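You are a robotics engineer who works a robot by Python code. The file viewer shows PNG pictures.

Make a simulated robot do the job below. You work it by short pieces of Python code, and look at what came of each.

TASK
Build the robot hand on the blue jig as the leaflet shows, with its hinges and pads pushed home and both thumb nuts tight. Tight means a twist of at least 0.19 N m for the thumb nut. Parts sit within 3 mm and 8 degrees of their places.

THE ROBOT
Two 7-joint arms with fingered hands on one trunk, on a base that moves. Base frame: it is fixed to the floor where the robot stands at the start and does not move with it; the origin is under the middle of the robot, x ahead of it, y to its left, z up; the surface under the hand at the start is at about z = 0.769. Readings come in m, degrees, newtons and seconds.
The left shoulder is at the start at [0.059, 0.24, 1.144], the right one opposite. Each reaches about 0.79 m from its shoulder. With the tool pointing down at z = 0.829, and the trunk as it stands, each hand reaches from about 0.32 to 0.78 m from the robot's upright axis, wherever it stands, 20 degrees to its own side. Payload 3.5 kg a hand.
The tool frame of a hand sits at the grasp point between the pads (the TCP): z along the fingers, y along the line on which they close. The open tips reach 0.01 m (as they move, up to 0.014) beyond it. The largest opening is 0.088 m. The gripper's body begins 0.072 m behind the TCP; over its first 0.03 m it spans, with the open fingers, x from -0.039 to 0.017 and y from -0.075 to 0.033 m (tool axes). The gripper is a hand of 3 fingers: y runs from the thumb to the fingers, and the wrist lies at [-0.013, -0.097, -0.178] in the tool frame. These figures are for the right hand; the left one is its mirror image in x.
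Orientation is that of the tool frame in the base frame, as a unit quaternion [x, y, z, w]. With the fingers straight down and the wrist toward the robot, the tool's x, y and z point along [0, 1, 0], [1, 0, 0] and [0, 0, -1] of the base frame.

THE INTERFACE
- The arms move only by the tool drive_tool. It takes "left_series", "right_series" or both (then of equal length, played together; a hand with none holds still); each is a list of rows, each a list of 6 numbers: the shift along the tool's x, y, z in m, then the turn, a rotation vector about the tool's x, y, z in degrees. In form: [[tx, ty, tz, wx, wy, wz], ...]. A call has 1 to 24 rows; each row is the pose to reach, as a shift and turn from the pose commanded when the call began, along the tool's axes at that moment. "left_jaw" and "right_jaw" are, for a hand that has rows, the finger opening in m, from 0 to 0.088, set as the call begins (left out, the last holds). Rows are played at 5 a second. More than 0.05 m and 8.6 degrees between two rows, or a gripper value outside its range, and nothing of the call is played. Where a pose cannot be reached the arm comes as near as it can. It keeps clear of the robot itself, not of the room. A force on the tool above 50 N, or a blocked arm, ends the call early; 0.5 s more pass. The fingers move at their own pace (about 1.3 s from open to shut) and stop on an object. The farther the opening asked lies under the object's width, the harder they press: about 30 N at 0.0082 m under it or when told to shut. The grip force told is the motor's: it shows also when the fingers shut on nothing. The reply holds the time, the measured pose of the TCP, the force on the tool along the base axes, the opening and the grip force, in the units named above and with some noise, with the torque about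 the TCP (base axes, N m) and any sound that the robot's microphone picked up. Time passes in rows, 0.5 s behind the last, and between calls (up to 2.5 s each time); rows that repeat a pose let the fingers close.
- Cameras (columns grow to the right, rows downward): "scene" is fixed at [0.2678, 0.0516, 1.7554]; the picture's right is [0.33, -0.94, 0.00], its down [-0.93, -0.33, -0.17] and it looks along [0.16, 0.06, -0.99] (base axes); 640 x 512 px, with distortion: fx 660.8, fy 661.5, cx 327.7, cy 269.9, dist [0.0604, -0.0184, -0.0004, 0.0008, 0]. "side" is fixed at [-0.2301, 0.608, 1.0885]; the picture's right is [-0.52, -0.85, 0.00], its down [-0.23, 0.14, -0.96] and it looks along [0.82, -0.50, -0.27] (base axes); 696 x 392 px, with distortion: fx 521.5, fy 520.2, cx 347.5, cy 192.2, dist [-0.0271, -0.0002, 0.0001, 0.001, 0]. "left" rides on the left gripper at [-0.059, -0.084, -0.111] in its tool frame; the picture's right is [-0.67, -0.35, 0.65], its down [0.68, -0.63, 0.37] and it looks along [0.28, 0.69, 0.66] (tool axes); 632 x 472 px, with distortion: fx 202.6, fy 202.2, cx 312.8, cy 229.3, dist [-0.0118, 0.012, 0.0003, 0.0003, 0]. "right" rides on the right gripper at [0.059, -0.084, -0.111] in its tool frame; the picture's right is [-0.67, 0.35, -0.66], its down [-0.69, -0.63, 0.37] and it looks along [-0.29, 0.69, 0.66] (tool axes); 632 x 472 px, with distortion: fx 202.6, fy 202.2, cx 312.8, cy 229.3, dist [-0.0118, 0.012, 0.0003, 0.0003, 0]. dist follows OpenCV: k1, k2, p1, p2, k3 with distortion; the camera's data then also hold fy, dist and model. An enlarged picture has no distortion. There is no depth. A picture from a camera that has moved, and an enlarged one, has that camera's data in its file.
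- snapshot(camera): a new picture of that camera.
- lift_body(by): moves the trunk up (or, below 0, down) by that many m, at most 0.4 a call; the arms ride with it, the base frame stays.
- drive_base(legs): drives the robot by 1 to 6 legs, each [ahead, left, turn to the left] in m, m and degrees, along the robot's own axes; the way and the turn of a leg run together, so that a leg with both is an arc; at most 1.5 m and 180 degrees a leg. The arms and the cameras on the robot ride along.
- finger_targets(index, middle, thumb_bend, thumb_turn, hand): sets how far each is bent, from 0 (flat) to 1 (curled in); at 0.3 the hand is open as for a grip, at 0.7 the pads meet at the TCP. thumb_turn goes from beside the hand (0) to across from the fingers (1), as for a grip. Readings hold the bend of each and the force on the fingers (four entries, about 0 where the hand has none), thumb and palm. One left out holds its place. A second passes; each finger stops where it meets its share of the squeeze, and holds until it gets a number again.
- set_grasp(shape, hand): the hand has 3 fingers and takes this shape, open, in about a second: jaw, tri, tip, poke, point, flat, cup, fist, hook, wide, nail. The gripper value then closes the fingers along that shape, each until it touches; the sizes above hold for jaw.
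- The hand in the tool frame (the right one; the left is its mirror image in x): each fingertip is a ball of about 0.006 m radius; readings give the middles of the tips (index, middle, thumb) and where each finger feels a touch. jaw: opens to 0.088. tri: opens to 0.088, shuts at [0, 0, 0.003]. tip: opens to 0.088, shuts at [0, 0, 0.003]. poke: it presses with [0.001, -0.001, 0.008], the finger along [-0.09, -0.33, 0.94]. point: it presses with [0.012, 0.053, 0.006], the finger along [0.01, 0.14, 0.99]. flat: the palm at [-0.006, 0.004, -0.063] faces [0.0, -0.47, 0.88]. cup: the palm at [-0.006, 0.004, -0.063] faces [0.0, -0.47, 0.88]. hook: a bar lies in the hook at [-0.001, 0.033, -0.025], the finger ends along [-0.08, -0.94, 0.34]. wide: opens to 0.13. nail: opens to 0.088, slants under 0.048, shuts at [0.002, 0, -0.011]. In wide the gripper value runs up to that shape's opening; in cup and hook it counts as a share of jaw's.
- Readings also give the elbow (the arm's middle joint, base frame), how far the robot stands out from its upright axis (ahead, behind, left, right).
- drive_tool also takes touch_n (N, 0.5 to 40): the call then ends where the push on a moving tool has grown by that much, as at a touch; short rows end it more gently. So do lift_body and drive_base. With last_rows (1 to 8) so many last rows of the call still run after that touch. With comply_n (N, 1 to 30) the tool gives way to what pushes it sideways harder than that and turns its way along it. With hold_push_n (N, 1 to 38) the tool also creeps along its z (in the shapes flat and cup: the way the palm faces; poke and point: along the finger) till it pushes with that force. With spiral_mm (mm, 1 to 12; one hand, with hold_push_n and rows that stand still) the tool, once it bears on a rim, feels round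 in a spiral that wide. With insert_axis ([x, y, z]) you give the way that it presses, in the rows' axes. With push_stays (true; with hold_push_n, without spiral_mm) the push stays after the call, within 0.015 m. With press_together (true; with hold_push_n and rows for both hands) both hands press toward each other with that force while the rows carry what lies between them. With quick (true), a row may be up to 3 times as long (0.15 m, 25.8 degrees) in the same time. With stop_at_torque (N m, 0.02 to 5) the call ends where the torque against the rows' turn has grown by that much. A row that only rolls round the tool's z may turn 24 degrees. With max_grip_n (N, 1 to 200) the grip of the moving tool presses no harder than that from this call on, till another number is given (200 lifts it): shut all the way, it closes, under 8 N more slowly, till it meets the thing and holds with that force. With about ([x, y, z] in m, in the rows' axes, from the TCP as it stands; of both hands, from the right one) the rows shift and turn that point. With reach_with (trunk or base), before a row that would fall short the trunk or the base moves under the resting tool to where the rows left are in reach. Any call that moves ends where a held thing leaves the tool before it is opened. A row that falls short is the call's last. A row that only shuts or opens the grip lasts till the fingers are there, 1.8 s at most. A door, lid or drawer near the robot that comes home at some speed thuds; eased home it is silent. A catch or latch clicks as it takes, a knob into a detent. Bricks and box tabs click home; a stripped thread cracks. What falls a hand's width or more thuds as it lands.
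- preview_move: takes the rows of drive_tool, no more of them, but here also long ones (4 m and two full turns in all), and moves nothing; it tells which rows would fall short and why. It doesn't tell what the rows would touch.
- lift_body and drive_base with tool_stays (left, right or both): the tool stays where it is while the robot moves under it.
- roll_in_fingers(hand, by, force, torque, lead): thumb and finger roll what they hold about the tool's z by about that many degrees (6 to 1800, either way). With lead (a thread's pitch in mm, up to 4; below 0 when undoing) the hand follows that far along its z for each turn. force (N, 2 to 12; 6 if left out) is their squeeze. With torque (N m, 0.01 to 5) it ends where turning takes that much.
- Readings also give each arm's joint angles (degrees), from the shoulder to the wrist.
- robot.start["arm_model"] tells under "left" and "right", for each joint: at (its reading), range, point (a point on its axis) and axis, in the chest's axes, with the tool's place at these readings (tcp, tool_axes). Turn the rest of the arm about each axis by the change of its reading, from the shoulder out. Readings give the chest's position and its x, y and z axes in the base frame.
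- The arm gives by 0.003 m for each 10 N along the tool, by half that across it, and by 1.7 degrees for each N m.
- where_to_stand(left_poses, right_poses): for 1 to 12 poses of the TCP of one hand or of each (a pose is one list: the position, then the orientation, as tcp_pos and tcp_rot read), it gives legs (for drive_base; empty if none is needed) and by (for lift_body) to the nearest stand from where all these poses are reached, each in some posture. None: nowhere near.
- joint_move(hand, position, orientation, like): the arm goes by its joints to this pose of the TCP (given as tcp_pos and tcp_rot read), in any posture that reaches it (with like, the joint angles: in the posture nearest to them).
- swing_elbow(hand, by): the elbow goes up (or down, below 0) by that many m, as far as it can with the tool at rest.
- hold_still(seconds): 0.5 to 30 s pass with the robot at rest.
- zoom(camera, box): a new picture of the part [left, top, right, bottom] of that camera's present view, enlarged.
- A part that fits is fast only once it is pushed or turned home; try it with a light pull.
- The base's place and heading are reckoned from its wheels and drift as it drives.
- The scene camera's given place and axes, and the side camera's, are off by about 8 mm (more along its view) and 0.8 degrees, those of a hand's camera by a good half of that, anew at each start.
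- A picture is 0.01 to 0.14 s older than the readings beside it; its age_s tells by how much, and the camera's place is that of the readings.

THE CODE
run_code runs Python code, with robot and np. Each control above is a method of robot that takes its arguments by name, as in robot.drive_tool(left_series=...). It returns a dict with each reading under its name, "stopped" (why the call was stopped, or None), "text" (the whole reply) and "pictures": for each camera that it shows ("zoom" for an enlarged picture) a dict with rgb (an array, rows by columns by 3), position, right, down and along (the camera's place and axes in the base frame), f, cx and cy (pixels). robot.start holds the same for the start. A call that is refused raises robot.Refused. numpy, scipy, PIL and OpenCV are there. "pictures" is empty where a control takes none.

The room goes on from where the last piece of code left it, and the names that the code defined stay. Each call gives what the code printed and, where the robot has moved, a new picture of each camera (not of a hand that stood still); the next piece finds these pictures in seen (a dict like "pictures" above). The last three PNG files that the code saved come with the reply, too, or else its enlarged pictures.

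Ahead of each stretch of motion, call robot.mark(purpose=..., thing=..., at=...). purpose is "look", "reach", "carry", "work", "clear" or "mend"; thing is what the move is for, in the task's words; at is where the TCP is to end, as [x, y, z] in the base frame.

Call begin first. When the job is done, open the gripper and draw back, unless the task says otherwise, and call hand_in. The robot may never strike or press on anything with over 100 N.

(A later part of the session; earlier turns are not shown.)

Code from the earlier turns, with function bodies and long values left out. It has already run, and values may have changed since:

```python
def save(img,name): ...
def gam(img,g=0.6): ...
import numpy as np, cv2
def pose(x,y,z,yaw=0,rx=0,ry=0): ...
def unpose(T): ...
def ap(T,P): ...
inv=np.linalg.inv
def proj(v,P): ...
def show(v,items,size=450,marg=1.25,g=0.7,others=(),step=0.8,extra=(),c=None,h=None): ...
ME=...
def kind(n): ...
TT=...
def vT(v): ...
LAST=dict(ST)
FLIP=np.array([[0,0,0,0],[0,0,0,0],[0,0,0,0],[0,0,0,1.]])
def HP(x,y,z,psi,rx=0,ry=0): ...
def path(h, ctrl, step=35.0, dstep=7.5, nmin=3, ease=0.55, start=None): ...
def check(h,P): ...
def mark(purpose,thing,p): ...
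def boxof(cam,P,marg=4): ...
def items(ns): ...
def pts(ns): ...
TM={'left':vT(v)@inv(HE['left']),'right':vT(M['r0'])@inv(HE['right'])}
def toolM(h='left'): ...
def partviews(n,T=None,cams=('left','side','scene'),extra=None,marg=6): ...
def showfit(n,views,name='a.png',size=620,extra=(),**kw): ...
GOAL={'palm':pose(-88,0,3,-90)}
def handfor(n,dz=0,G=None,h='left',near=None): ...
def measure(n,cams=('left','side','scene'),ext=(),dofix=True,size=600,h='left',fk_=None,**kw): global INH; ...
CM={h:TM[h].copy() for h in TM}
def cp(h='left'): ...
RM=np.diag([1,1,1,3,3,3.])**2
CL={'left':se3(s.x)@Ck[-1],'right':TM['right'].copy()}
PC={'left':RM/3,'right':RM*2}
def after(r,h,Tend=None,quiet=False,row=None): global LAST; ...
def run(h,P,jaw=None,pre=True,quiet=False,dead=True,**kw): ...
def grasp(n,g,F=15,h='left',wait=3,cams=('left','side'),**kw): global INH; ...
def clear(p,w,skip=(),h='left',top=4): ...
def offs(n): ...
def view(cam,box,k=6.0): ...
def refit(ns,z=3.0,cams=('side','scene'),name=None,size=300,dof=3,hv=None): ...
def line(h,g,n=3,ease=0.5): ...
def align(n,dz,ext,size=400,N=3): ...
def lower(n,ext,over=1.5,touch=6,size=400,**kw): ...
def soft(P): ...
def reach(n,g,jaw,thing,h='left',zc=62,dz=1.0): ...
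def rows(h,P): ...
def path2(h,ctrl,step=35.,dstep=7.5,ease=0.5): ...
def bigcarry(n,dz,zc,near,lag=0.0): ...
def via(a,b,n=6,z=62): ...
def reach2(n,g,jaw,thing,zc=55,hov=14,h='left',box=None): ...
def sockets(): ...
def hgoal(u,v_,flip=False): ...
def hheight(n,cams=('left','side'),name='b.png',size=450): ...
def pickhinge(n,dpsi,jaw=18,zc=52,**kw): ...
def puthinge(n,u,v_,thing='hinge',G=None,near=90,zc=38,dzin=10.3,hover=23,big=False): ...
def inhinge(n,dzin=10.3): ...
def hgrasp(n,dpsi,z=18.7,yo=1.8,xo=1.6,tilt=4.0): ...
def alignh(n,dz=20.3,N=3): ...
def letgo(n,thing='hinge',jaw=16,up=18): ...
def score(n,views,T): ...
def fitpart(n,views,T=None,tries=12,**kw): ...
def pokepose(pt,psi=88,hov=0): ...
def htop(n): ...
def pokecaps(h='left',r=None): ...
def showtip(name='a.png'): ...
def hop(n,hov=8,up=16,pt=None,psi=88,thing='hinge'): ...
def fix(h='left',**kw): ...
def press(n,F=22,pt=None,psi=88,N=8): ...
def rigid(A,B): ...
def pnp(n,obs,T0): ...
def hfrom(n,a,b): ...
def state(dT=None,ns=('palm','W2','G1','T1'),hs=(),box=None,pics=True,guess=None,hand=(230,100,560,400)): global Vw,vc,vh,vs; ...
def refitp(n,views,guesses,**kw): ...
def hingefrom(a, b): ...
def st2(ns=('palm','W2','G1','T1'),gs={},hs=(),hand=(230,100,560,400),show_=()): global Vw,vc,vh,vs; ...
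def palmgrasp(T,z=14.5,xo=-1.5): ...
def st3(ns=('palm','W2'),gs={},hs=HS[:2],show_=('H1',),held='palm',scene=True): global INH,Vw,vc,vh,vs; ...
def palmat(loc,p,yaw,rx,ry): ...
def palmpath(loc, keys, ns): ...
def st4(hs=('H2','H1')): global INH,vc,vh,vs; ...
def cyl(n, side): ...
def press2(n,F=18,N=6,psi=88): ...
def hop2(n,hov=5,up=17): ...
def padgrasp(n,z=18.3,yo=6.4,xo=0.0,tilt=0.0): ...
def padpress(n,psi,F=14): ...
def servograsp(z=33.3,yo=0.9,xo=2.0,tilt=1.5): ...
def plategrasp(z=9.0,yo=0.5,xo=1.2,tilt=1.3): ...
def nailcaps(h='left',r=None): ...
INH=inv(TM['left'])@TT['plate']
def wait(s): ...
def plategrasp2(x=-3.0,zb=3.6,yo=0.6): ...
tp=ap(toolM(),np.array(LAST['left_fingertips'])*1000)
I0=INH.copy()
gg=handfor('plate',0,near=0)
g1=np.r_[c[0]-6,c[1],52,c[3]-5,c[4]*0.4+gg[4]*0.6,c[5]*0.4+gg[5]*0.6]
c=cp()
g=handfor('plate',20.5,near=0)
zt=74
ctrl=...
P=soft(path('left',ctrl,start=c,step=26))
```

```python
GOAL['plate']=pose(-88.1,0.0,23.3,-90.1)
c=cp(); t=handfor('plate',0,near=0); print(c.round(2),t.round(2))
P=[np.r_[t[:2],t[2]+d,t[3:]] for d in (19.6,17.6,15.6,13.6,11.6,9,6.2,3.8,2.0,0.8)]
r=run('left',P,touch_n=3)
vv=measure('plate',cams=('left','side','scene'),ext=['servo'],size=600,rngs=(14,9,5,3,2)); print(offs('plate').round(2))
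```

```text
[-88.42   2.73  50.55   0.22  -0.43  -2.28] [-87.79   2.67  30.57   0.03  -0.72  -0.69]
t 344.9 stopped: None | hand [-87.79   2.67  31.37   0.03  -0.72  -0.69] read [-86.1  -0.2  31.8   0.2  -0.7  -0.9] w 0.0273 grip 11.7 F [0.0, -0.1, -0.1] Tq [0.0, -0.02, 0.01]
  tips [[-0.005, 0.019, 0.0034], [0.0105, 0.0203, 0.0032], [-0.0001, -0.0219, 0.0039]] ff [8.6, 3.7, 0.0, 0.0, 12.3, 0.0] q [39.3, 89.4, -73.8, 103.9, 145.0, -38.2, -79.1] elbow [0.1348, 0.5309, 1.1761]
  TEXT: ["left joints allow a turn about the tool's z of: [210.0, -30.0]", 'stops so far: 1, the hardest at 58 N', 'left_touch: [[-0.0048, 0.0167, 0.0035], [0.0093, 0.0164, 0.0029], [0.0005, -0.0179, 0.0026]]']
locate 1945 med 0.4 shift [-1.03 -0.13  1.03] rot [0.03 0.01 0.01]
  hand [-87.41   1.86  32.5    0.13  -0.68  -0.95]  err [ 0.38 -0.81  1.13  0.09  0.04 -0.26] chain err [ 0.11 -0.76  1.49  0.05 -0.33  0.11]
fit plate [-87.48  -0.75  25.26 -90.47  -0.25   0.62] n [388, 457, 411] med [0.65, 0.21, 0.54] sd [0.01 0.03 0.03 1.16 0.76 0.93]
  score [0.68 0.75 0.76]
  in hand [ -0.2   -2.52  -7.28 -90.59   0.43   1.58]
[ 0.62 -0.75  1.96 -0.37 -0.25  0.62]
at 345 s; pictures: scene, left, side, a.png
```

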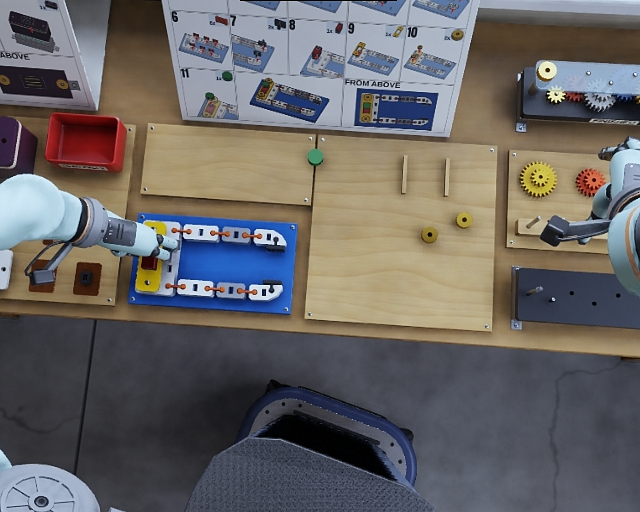

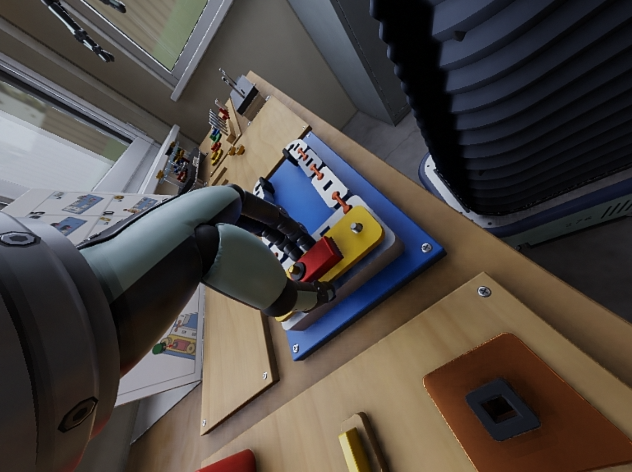

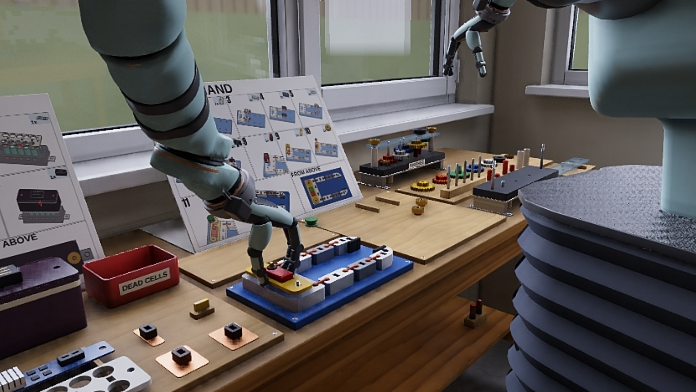

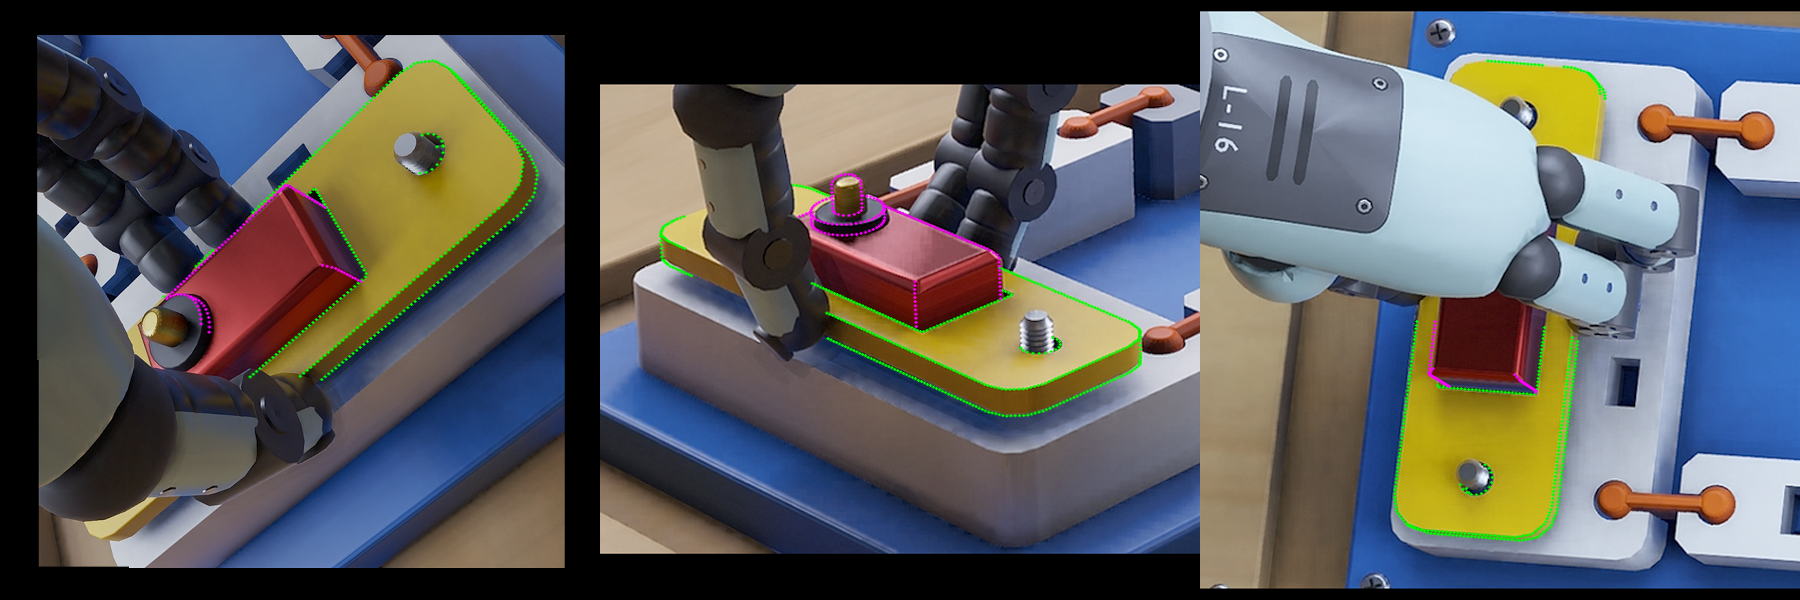

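```python
c=cp(); c1=c+[-0.3,0.3,-1.3,0,0,0]
P=[c1,c1]+[c1+[0,0,z,0,0,0] for z in (4,15,27,33)]
mark('clear','plate',P[-1])
r=run('left',P,jaw=43); fix(held='plate')
TT['plate']=GOAL['plate'].copy(); vv=partviews('plate',cams=('left','side','scene'),marg=8); TT['plate']=fitpart('plate',vv,rngs=(7,4,3,2)); showfit('plate',vv[:2],'a.png',650,marg=1.1,extra=items(['servo']))
w=view('side',boxof('side',ap(TT['palm'],[[40,0,25],[40,0,33]]),8),6); save(cv2.resize(gam(w['rgb'],0.8),None,fx=4,fy=4,interpolation=cv2.INTER_CUBIC),'b.png')
```

```text
t 346.4 stopped: None | hand [-87.82   2.4   63.86   0.1   -0.69  -0.88] read [-87.1   0.1  63.6   0.2  -0.6  -0.8] w 0.0418 grip 0.0 F [-0.5, 0.1, -0.8] Tq [0.04, -0.03, 0.04]
  tips [[-0.0052, 0.0283, 0.0043], [0.0096, 0.0276, 0.0033], [0.0013, -0.0289, 0.0033]] ff [0.0, 0.0, 0.0, 0.0, 0.1, 0.0] q [40.9, 93.7, -72.4, 107.7, 145.5, -40.2, -75.7] elbow [0.1269, 0.5314, 1.1952]
  TEXT: ["left joints allow a turn about the tool's z of: [210.0, -20.0]", 'stops so far: 1, the hardest at 58 N']
locate 2356 med 0.33 shift [-1.73  0.41 -0.4 ] rot [ 0.03  0.03 -0.03]
  hand [-88.54   2.63  62.96   0.18  -0.62  -0.87]  err [-0.71  0.23 -0.9   0.08  0.07  0.  ] chain err [-0.74 -0.12  0.1   0.1  -0.22  0.14]
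fit plate [-88.51  -0.06  23.54 -90.12  -0.11   0.65] n [475, 631, 427] med [0.79, 0.65, 0.52] sd [0.02 0.03 0.03 1.3  0.81 0.88]
  score [0.72 0.68 0.74]
at 346 s; pictures: scene, left, side, a.png
```

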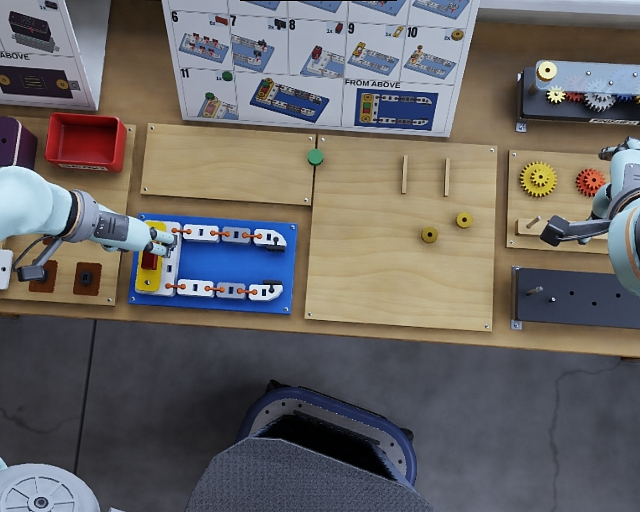

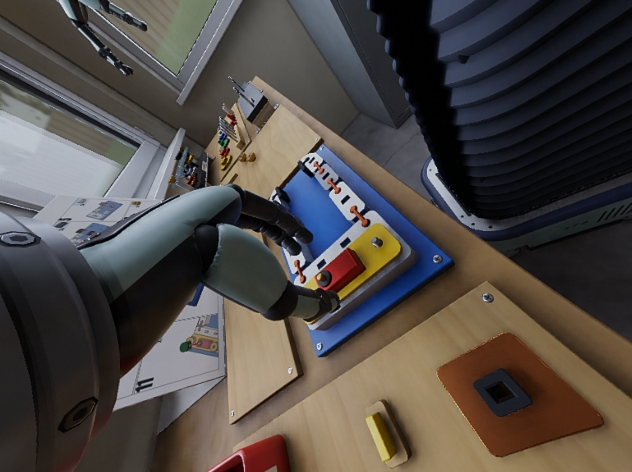

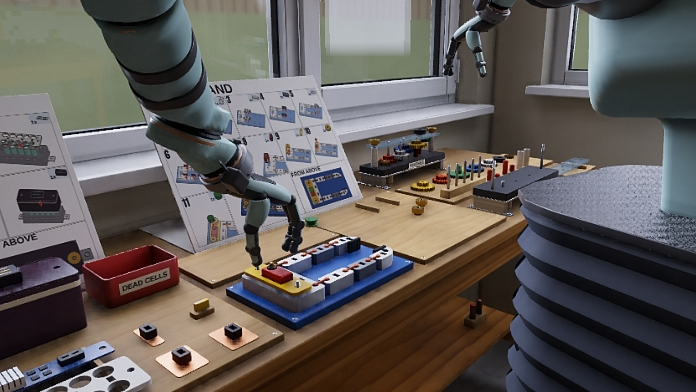

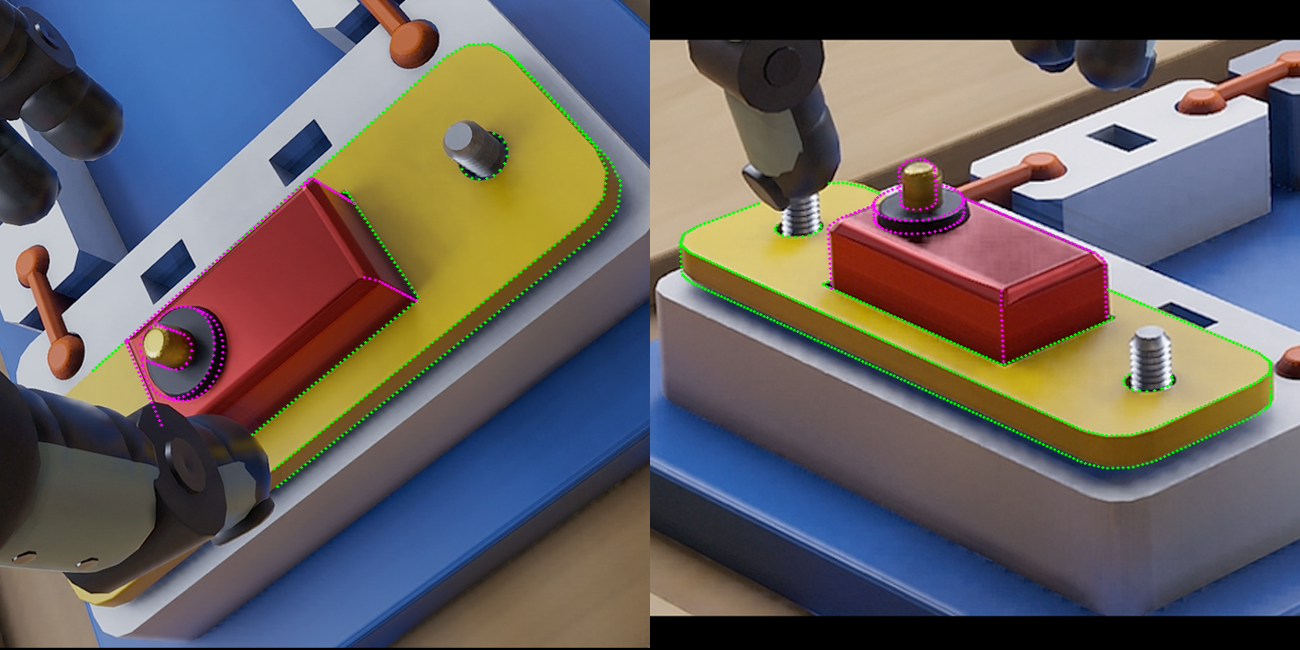

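```python
S_near=ap(TT['palm'],[40,0,0])[:2]; S_far=ap(TT['palm'],[-40,0,0])[:2]; print(S_near,S_far)
w=view('side',boxof('side',[[*S_near,28],[*S_near,37]],10),6)
zz=np.arange(27,37,0.05); d=w['pos'][:2]-S_near; d/=np.linalg.norm(d); t=np.array([-d[1],d[0]])
ims=[]
for a in np.linspace(-1.2,1.2,60):
    p=S_near+2.9*(np.cos(a)*d+np.sin(a)*t); uv=proj(w,np.c_[np.tile(p,(len(zz),1)),zz]); ims.append(cv2.remap(w['rgb'],uv[None,:,0].astype(np.float32),uv[None,:,1].astype(np.float32),cv2.INTER_CUBIC)[0])
im=np.array(ims).transpose(1,0,2)[::-1]; g_=im.mean(2)[::-1][:,20:40].mean(1)
from scipy.signal import find_peaks
print('ridges',zz[find_peaks(g_,prominence=6)[0]].round(2))
vn=partviews('N1',cams=('side','scene'),extra=pts(['N2']),marg=8)
for n in ('N1','N2'): TT[n]=fitpart(n,vn,dof=3,rngs=(5,3,2),tries=0)
save(np.hstack([cv2.resize(im,(240,500)),show(vn[0],items(['N1','N2']),500),show(vn[1],items(['N1','N2']),500)]),'a.png')
print(ME['N'].V.min(0) if 'N' in ME else list(ME))
for ps in (0,20,40):
    gN=np.r_[TT['N1'][:2,3],13,ps,0,0]; g2=np.r_[TT['N2'][:2,3],13,ps,0,0]; s1=np.r_[S_near,45,0,0,0]; s2=np.r_[S_far,45,0,0,0]
    print(ps,check('left',via(cp(),gN,4)+via(gN,s1,4)+via(s1,g2,4)+via(g2,s2,4)))
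```

```text
[-88.0516 -39.9619] [-87.9355  40.038 ]
ridges [27.75 28.95 29.85 30.8  31.85 32.85 33.85 34.75 36.7 ]
fit N1 [323.52  63.64   0.     1.18   0.     0.  ] n [235, 222] med [0.47, 0.45] sd [ 0.05  0.04 46.34]
  score [0.75 0.7 ]
fit N2 [374.37  90.11   0.     2.89   0.     0.  ] n [218, 221] med [0.44, 0.51] sd [ 0.04  0.04 46.16]
  score [0.75 0.72]
[-11.84 -11.84   0.  ]
0 every row is in reach
20 every row is in reach
40 every row is in reach
at 346 s; pictures: scene, side, a.png
```

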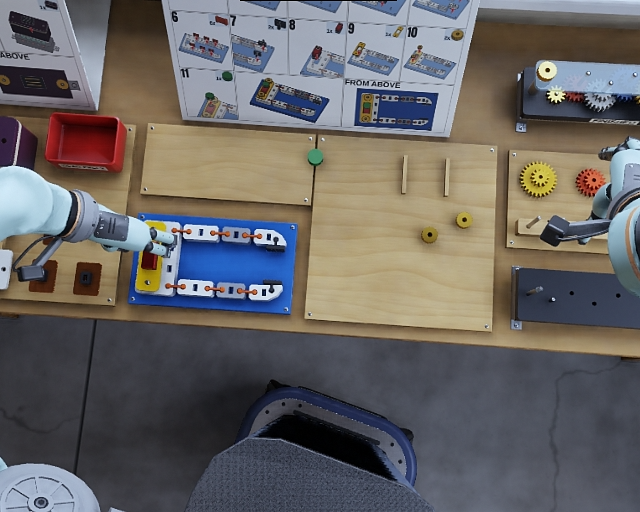

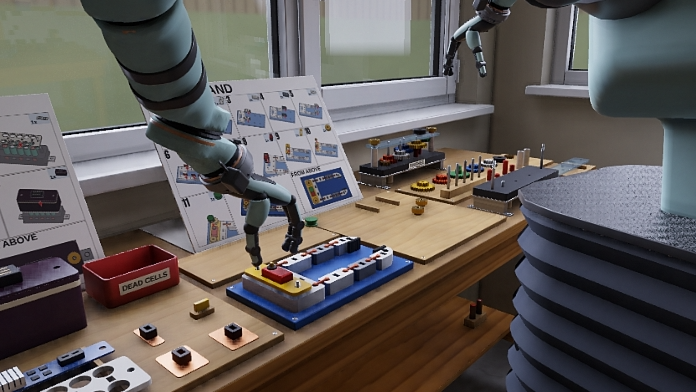

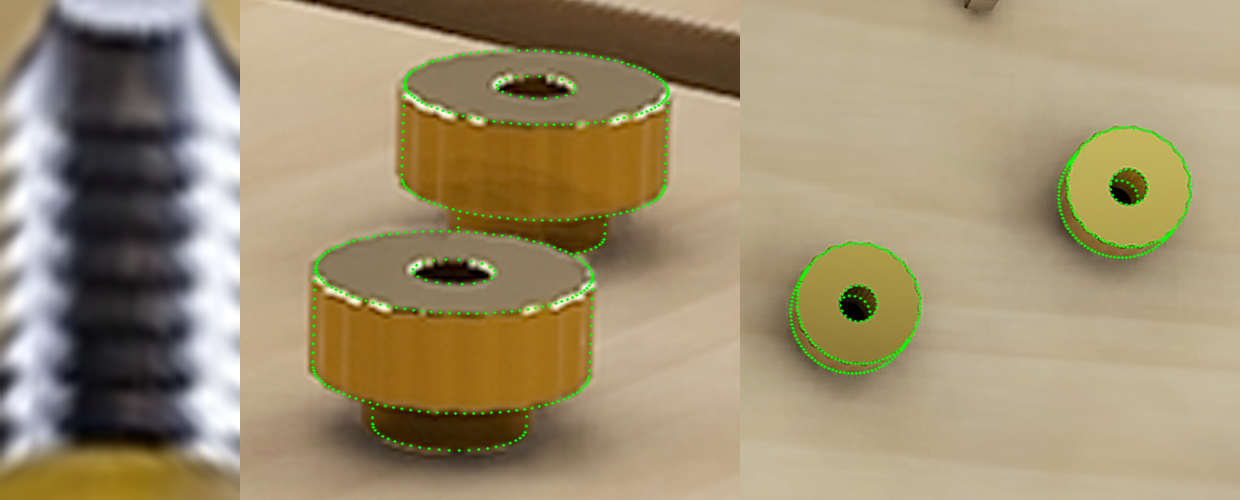

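```python
def tipcaps(h='left',r=None):
    r=LAST if r is None else r; T=toolM(h); tp=np.array(r[h+'_fingertips'])*1000; out=[]
    t=tp[0]; y=t[1]; a=np.radians(np.interp(y,[6,15,42,50],[55,48,30,25])); d=t+15*np.array([0,np.sin(a),-np.cos(a)]); p=d+np.array([-2,np.interp(y,[6,42],[12,2]),-23])
    out+=[(t,d,6.0),(d,d+[0,1,-2],9),(d,p,8),(p,np.array([-8,28,-70]),11)]
    out+=[(np.array([8,-3,-39.]),np.array([8,6,-29.]),8),(np.array([8,6,-29.]),np.array([9,30,-33.]),9.5),(np.array([9,30,-33.]),np.array([12,28,-70.]),11)]
    t=tp[2]; y=-t[1]; a=np.radians(np.interp(y,[6,15,32,43],[36,30,20,5])); d=t+20*np.array([0,-np.sin(a),-np.cos(a)]); k1=d+np.array([0,np.interp(y,[6,43],[-6,5]),-28]); k2=np.array([0,-25,-78])
    out+=[(t,d,6.8),(d,d+[0,0,-2],10),(d,k1,9.5),(k1,k2,17),(k2,np.array([0,-40,-110]),28)]
    return [(ap(T,a),ap(T,b),rr) for a,b,rr in out]
def nutgrasp(n,psi=0,z=13.0,yo=0.5,xo=0.0):
    T=HP(0,0,0,psi); return np.r_[TT[n][:2,3]+yo*T[:2,1]-xo*T[:2,0],z,psi,0,0]
gN=nutgrasp('N1'); c=cp(); hov=14; g2=gN+[0,0,hov,0,0,0]
mark('reach','thumb nut',gN)
r=robot.set_grasp(shape='tip',hand='left'); after(r,'left',TM['left'].copy(),quiet=True,row=[0]*6); handcaps=tipcaps
ctrl=[np.r_[c[:2]*0.75+gN[:2]*0.25,70,0,0,0],np.r_[gN[:2]*0.92+c[:2]*0.08,62,gN[3:]],np.r_[gN[:2],g2[2]+16,gN[3:]],np.r_[gN[:2],g2[2]+7,gN[3:]],g2]
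P=soft(path('left',ctrl,start=c)); print(len(P))
r=run('left',P,jaw=36); fix()
tp=ap(toolM(),np.array(LAST['left_fingertips'])*1000); print((tp-TT['N1'][:3,3]).round(1))
vv=partviews('N1',cams=('left','side'),marg=25); showfit('N1',vv,'a.png',600,marg=3.2)
```

```text
17
t 351.9 stopped: None | hand [324.02  63.64  27.     0.     0.     0.  ] read [324.3  62.6  24.6   0.2   0.    0.1] w 0.0375 grip 0.0 F [1.1, -0.3, 0.2] Tq [-0.01, 0.01, -0.04]
  tips [[0.0006, 0.0245, 0.0031], [0.0081, -0.0025, -0.0398], [0.0004, -0.0249, 0.0035]] ff [0.1, 0.1, 0.0, 0.0, 0.0, 0.1] q [73.9, 27.3, -86.0, 68.4, 106.1, -38.0, -17.7] elbow [0.3423, 0.2872, 1.0913]
  TEXT: ["left joints allow a turn about the tool's z of: [40.0, 0.0]", 'stops so far: 1, the hardest at 58 N']
locate 374 med 0.43 shift [-1.25  1.99  0.7 ] rot [0.34 0.31 0.01]
  hand [324.03  65.4   26.11  -0.2   -0.25   0.06]  err [ 0.    1.76 -0.89 -0.2  -0.25  0.06] chain err [ 0.    1.76 -0.89 -0.25  0.06 -0.2 ]
[[ 25.    2.3  23. ]
 [ -1.9  10.   65.9]
 [-24.4   2.2  22.6]]
at 352 s; pictures: scene, left, side, a.png
```

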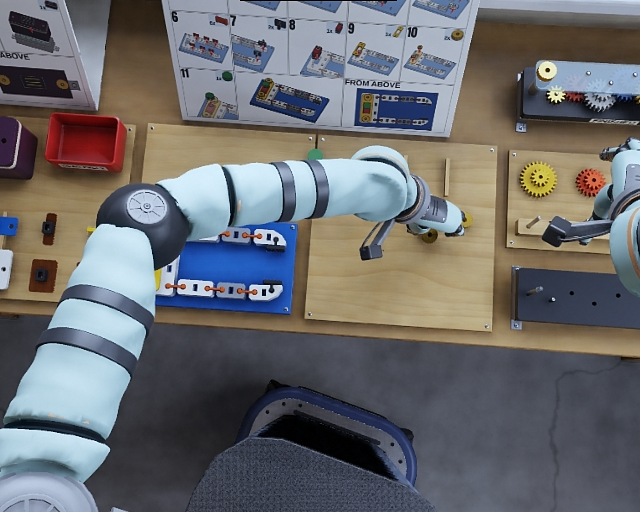

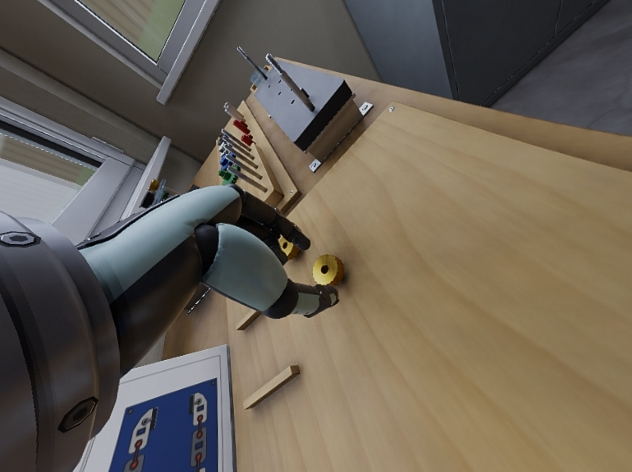

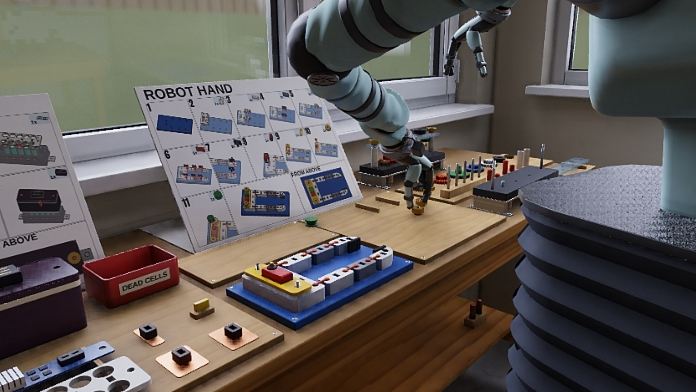

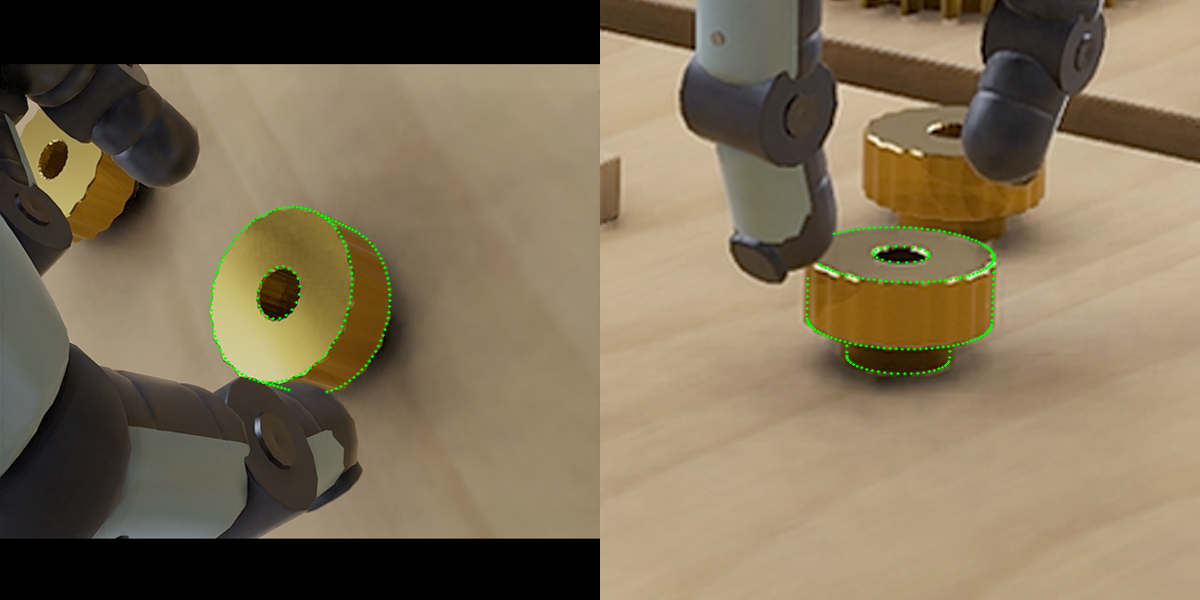

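```python
gN=nutgrasp('N1',z=12.6,yo=0.3,xo=0.3)
r=run('left',[np.r_[gN[:2],z,gN[3:]] for z in (23.5,18.5,14.3,12.6)]); fix()
tp=ap(toolM(),np.array(LAST['left_fingertips'])*1000); print((tp-TT['N1'][:3,3]).round(1))
vv=partviews('N1',cams=('left','side','scene'),marg=25)
ims=[]
for w in vv:
    im=show(w,items(['N1']),520,marg=2.8); uv=np.vstack([proj(w,ap(TT['N1'],ME[kind('N1')].V))]); c_=(uv.max(0)+uv.min(0))/2; h_=(uv.max(0)-uv.min(0)).max()/2*2.8; k=260/h_
    for t in (tp[0],tp[2]):
        p=(proj(w,t)[0]-(c_-h_))*k; z=ap(inv(vT(w)),t)[2]; cv2.circle(im,(int(p[0]),int(p[1])),int(6*w['f']/z*k),(255,0,255),1)
    ims.append(im)
save(np.hstack(ims),'a.png')
```

```text
t 353.0 stopped: None | hand [323.82  63.34  12.6    0.     0.     0.  ] read [324.4  60.4  11.7   0.2   0.    0.1] w 0.0375 grip 0.0 F [-1.1, 1.6, -0.1] Tq [0.0, 0.0, -0.04]
  tips [[0.0006, 0.0245, 0.0031], [0.0081, -0.0025, -0.0398], [0.0004, -0.0249, 0.0035]] ff [0.0, 0.0, 0.1, 0.0, 0.1, 0.1] q [72.3, 26.1, -85.8, 66.6, 105.6, -37.3, -19.3] elbow [0.3392, 0.2808, 1.0823]
  TEXT: ["left joints allow a turn about the tool's z of: [40.0, 0.0]", 'stops so far: 1, the hardest at 58 N']
locate 336 med 0.43 shift [-1.77  0.76  0.85] rot [0.31 0.04 0.03]
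  hand [323.64  62.75  12.61  -0.12  -0.12  -0.11]  err [-0.18 -0.59  0.01 -0.12 -0.12 -0.11] chain err [-0.17  0.04 -0.19 -0.21 -0.1  -0.22]
[[ 24.6  -0.3   9.6]
 [ -2.4   7.3  52.4]
 [-24.8  -0.4   9.1]]
at 353 s; pictures: scene, left, side, a.png
```

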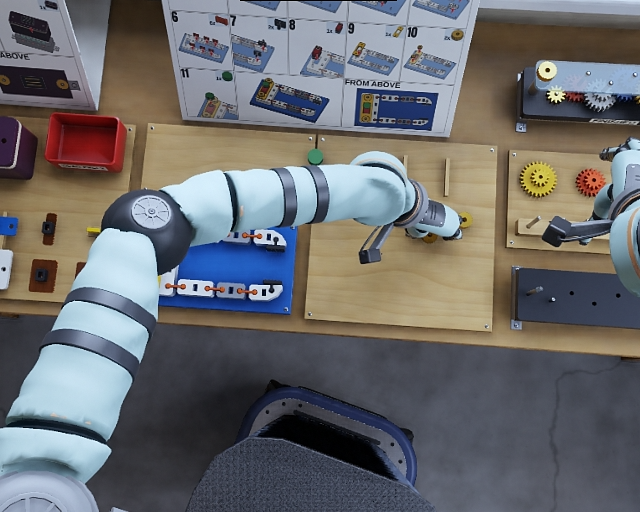

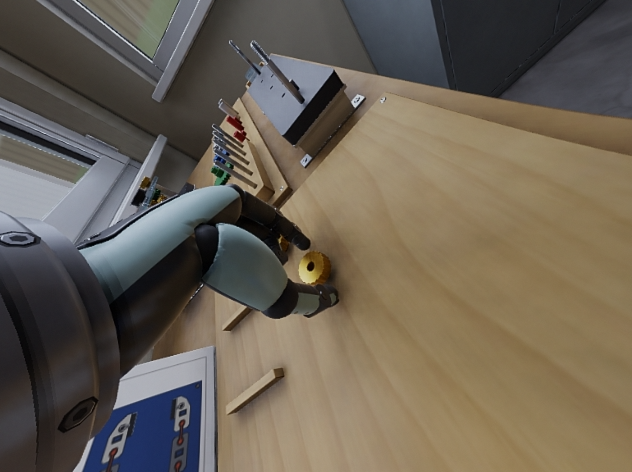

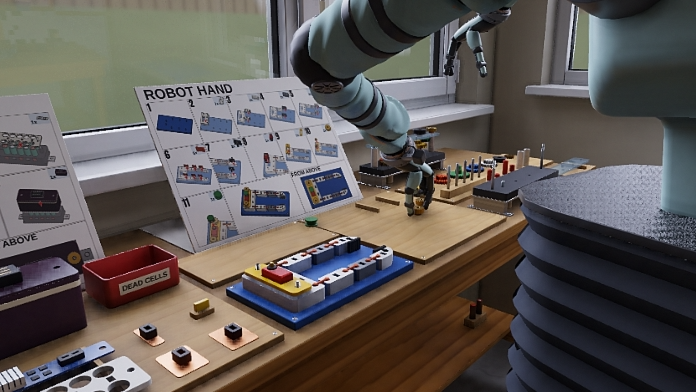

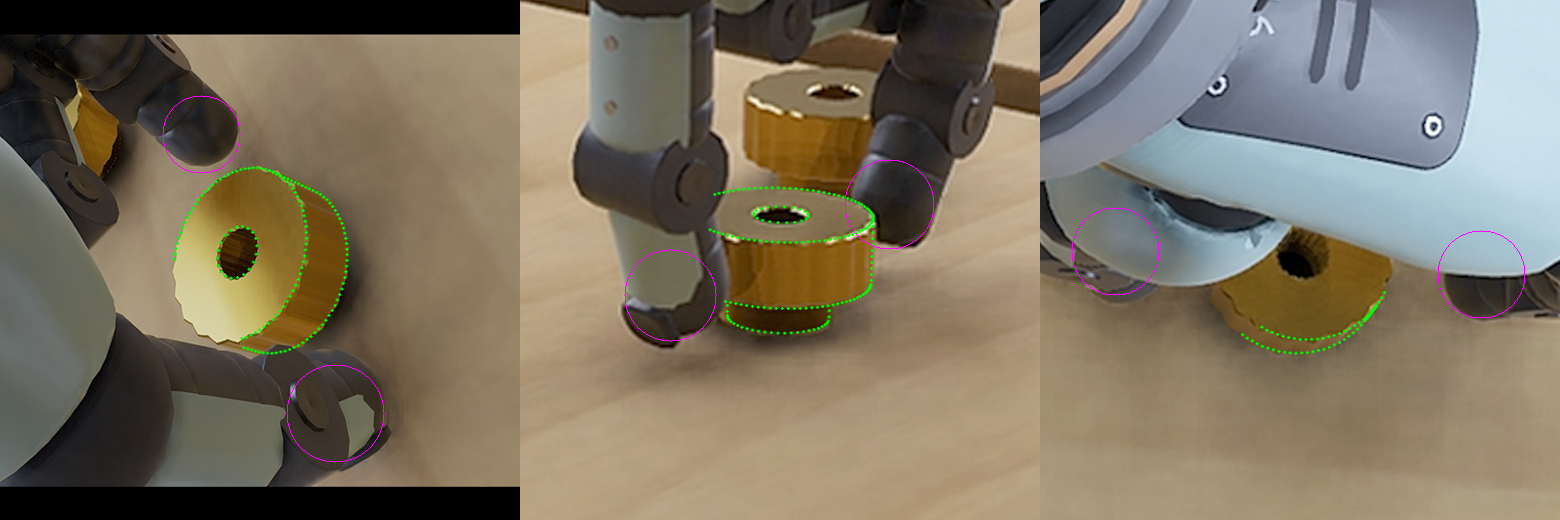

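```python
g=nutgrasp('N1',z=12.4,yo=0.4,xo=0.0)
r=grasp('N1',g,F=10,wait=5,rngs=(10,6,4,3,2),tries=0)
tp=ap(toolM(),np.array(LAST['left_fingertips'])*1000); print(ap(inv(TT['N1']),tp).round(1))
print([None if t is None else ap(inv(INH),np.array(t)*1000).round(1) for t in LAST['left_touch']])
```

```text
t 354.5 stopped: None | hand [323.92  63.64  12.4    0.     0.     0.  ] read [324.4  60.6  11.7   0.2   0.    0.1] w 0.0205 grip 10.3 F [0.5, -0.6, 0.1] Tq [0.0, 0.01, 0.0]
  tips [[-0.0011, 0.016, 0.0028], [0.0077, -0.0032, -0.0421], [0.0, -0.0141, 0.0024]] ff [7.5, 0.1, 0.0, 0.0, 7.5, 0.0] q [72.4, 26.1, -85.8, 66.7, 105.5, -37.3, -19.3] elbow [0.3392, 0.2808, 1.0823]
  TEXT: ["left joints allow a turn about the tool's z of: [40.0, 0.0]", 'stops so far: 1, the hardest at 58 N', 'left_mean force: [0.19, 0.21, -0.07]', 'left_touch: [[0.0001, 0.013, 0.0033], -, [-0.0008, -0.0099, 0.0018]]']
locate 242 med 0.46 shift [-1.69  2.83 -8.8 ] rot [ 0.4  -2.21  0.23]
  hand [325.87  68.77   6.8    0.5    1.44  -1.63]  err [ 1.94  5.14 -5.6   0.5   1.44 -1.63] chain err [ 1.83  5.43 -5.79  1.28 -1.7   0.34]
fit N1 [323.63  61.81   0.96  -0.89  -1.2    2.42] n [14, 163] med [0.36, 0.36] sd [ 0.15  0.13  0.1   8.62  6.85 62.58]
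  score [0.05 0.66]
  in hand [-2.46 -7.08 -5.6  -1.41 -2.6   4.08]
[[ 18.1   6.3   4.4]
 [ -4.5  12.5  48.1]
 [-12.    6.7   2.7]]
[array([15.1,  7.4,  3.7]), None, array([-7.8,  5.9,  3.5])]
at 354 s; pictures: scene, left, side, b.png
```

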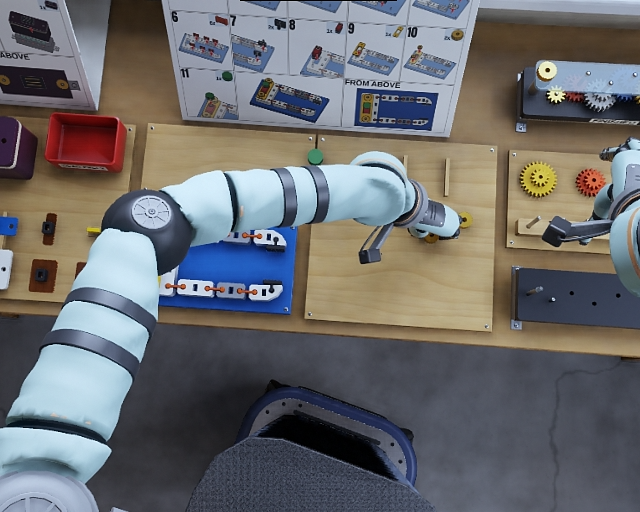

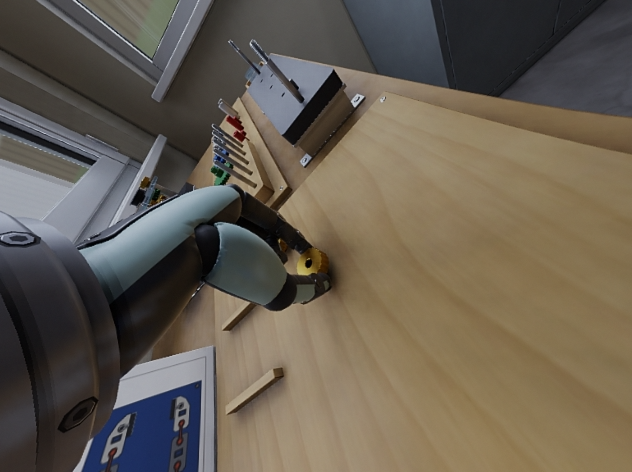

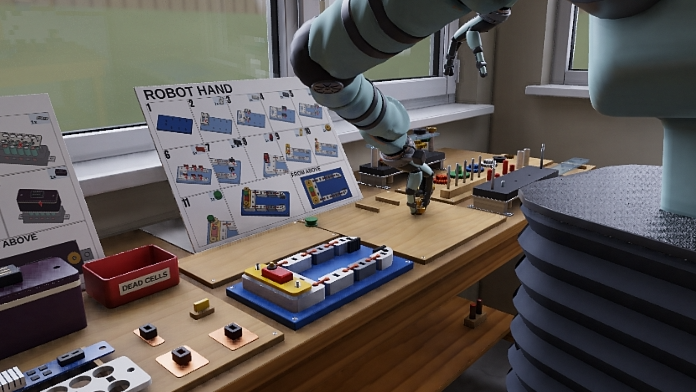

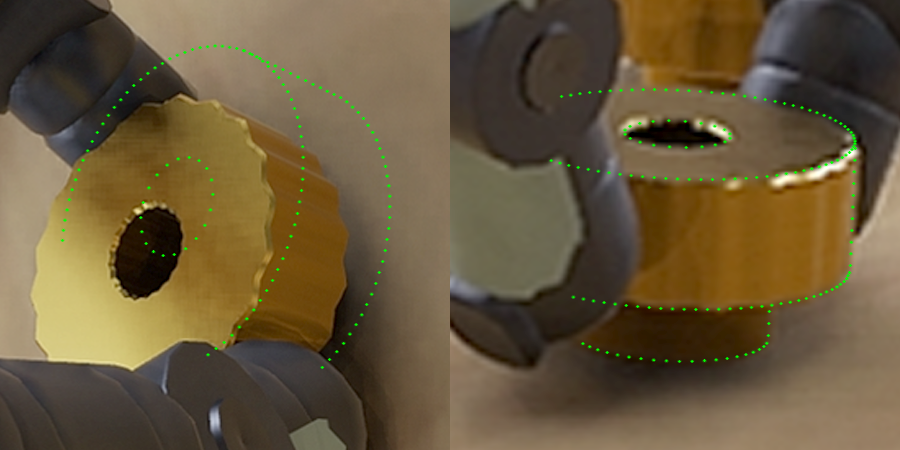

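```python
Tm=HP(323.66,62.95,12.55,-0.12,-0.12,-0.11); TM['left']=Tm.copy(); CM['left']=HP(323.8,63.3,12.5,-0.06,-0.06,-0.06); CL['left']=CM['left'].copy(); PC['left']=RM*1.0
TT['N1']=pose(324.8,63.6,0,0)
vv=partviews('N1',cams=('left','side','scene'),marg=8); TT['N1']=fitpart('N1',vv,rngs=(12,8,5,3,2),step=0.5,tries=4); showfit('N1',vv,'b.png',450,marg=1.6)
INH=inv(TM['left'])@TT['N1']; print('in hand',unpose(FLIP@INH).round(2))
tp=ap(toolM(),np.array(LAST['left_fingertips'])*1000); print(ap(inv(TT['N1']),tp).round(1))
print([None if t is None else ap(inv(INH),np.array(t)*1000).round(1) for t in LAST['left_touch']])
```

```text
fit N1 [326.22  63.56   0.11  -4.5   -1.1    1.56] n [166, 212, 89] med [0.74, 0.3, 0.7] sd [ 0.07  0.05  0.06  4.41  4.92 36.33]
  score [0.53 0.74 0.47]
in hand [  2.53   0.64 -12.45  -4.38  -0.99   1.66]
[[ 13.3  -0.9  10. ]
 [ -7.8   5.5  54.5]
 [-16.8  -2.1   9.5]]
[array([10.2,  0.1,  9.4]), None, array([-12.6,  -2.6,  10.3])]
at 354 s; pictures: b.png
```

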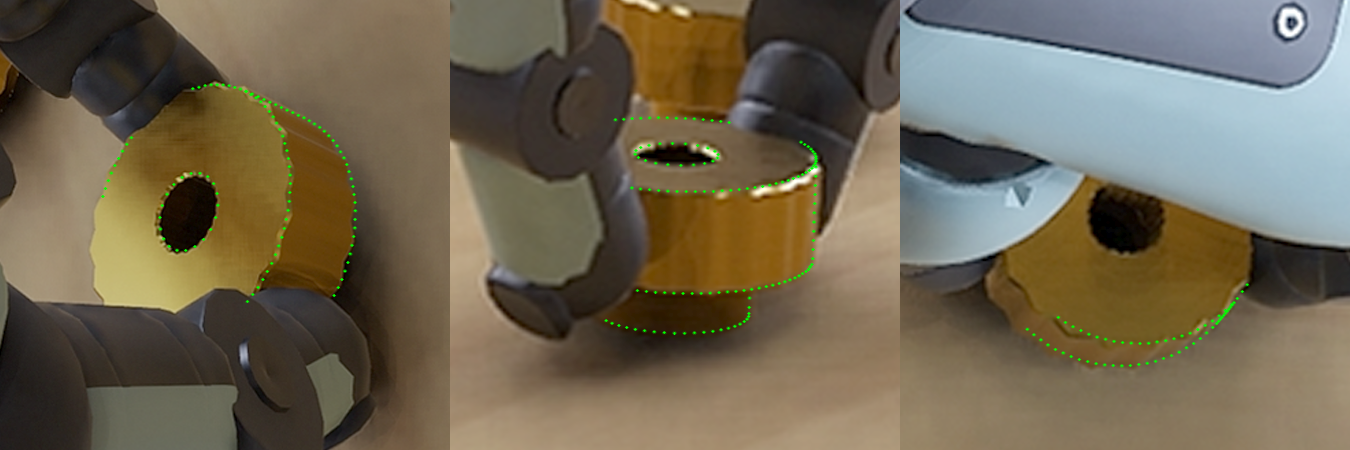

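```python
def nutgoal(n,S,z=36.0):
    # keep the nut's yaw such that the hand ends at psi=0
    GOAL[n]=pose(S[0],S[1],z,0); ps=handfor(n,near=0)[3]; GOAL[n]=pose(S[0],S[1],z,-ps)
nutgoal('N1',S_near); c=cp(); g=handfor('N1',4.5,near=0); print(g.round(1))
zt=76
ctrl=[np.r_[c[:2],c[2]+22,c[3:]],np.r_[c[:2]*0.85+g[:2]*0.15,zt-8,c[3:]*0.8+g[3:]*0.2],np.r_[g[:2]*0.85+c[:2]*0.15,zt,g[3:]],np.r_[g[:2],zt-3,g[3:]],np.r_[g[:2],g[2]+7,g[3:]],g]
P=soft(path('left',ctrl,start=c,step=30)); P=[c+[0,0,4,0,0,0]]+P; print(len(P))
mark('carry','thumb nut',handfor('N1',-1.5,near=0))
r=run('left',P)
vv=measure('N1',cams=('left','side','scene'),ext=['palm'],size=520,rngs=(14,9,5,3,2),step=0.5,tries=4); print(offs('N1').round(2))
print([None if t is None else ap(inv(INH),np.array(t)*1000).round(1) for t in LAST['left_touch']])
```

```text
[-90.9 -40.8  52.9   0.    1.   -1.7]
22
t 360.0 stopped: None | hand [-90.95 -40.82  52.85   0.     0.99  -1.66] read [-89.5 -45.6  53.1   0.5   1.   -1.2] w 0.0201 grip 9.8 F [1.7, 0.3, -0.8] Tq [-0.01, 0.0, 0.03]
  tips [[0.0001, 0.0161, 0.0035], [0.0074, -0.002, -0.049], [0.0, -0.0141, 0.0024]] ff [8.4, 0.1, 0.0, 0.1, 8.5, 0.0] q [37.9, 98.1, -76.7, 116.3, 144.8, -29.2, -84.4] elbow [0.1088, 0.5375, 1.2092]
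  TEXT: ["left joints allow a turn about the tool's z of: [220.0, -110.0]", 'stops so far: 1, the hardest at 58 N', 'left_touch: [[-0.0002, 0.0122, 0.0029], -, [-0.0011, -0.0095, 0.0023]]']
locate 2000 med 0.36 shift [-1.1   0.69  0.18] rot [-0.01 -0.04  0.04]
  hand [-90.73 -41.69  53.23   0.4    1.1   -1.24]  err [ 0.22 -0.87  0.38  0.4   0.11  0.42] chain err [ 0.22 -0.87  0.38  0.1   0.41  0.41]
fit N1 [-88.51 -41.05  41.79  -2.79  -0.04   0.36] n [171, 245, 16] med [0.85, 0.51, 0.7] sd [ 0.07  0.05  0.06  4.06  4.73 35.85]
  score [0.53 0.71 0.73]
  in hand [  1.97   0.4  -11.49  -3.19  -1.13   1.61]
[-0.46 -1.09  5.79  1.59 -0.04  0.36]
[array([10. , -0.2,  8.9]), None, array([-11.6,  -2.3,   8.8])]
at 360 s; pictures: scene, left, side, a.png
```

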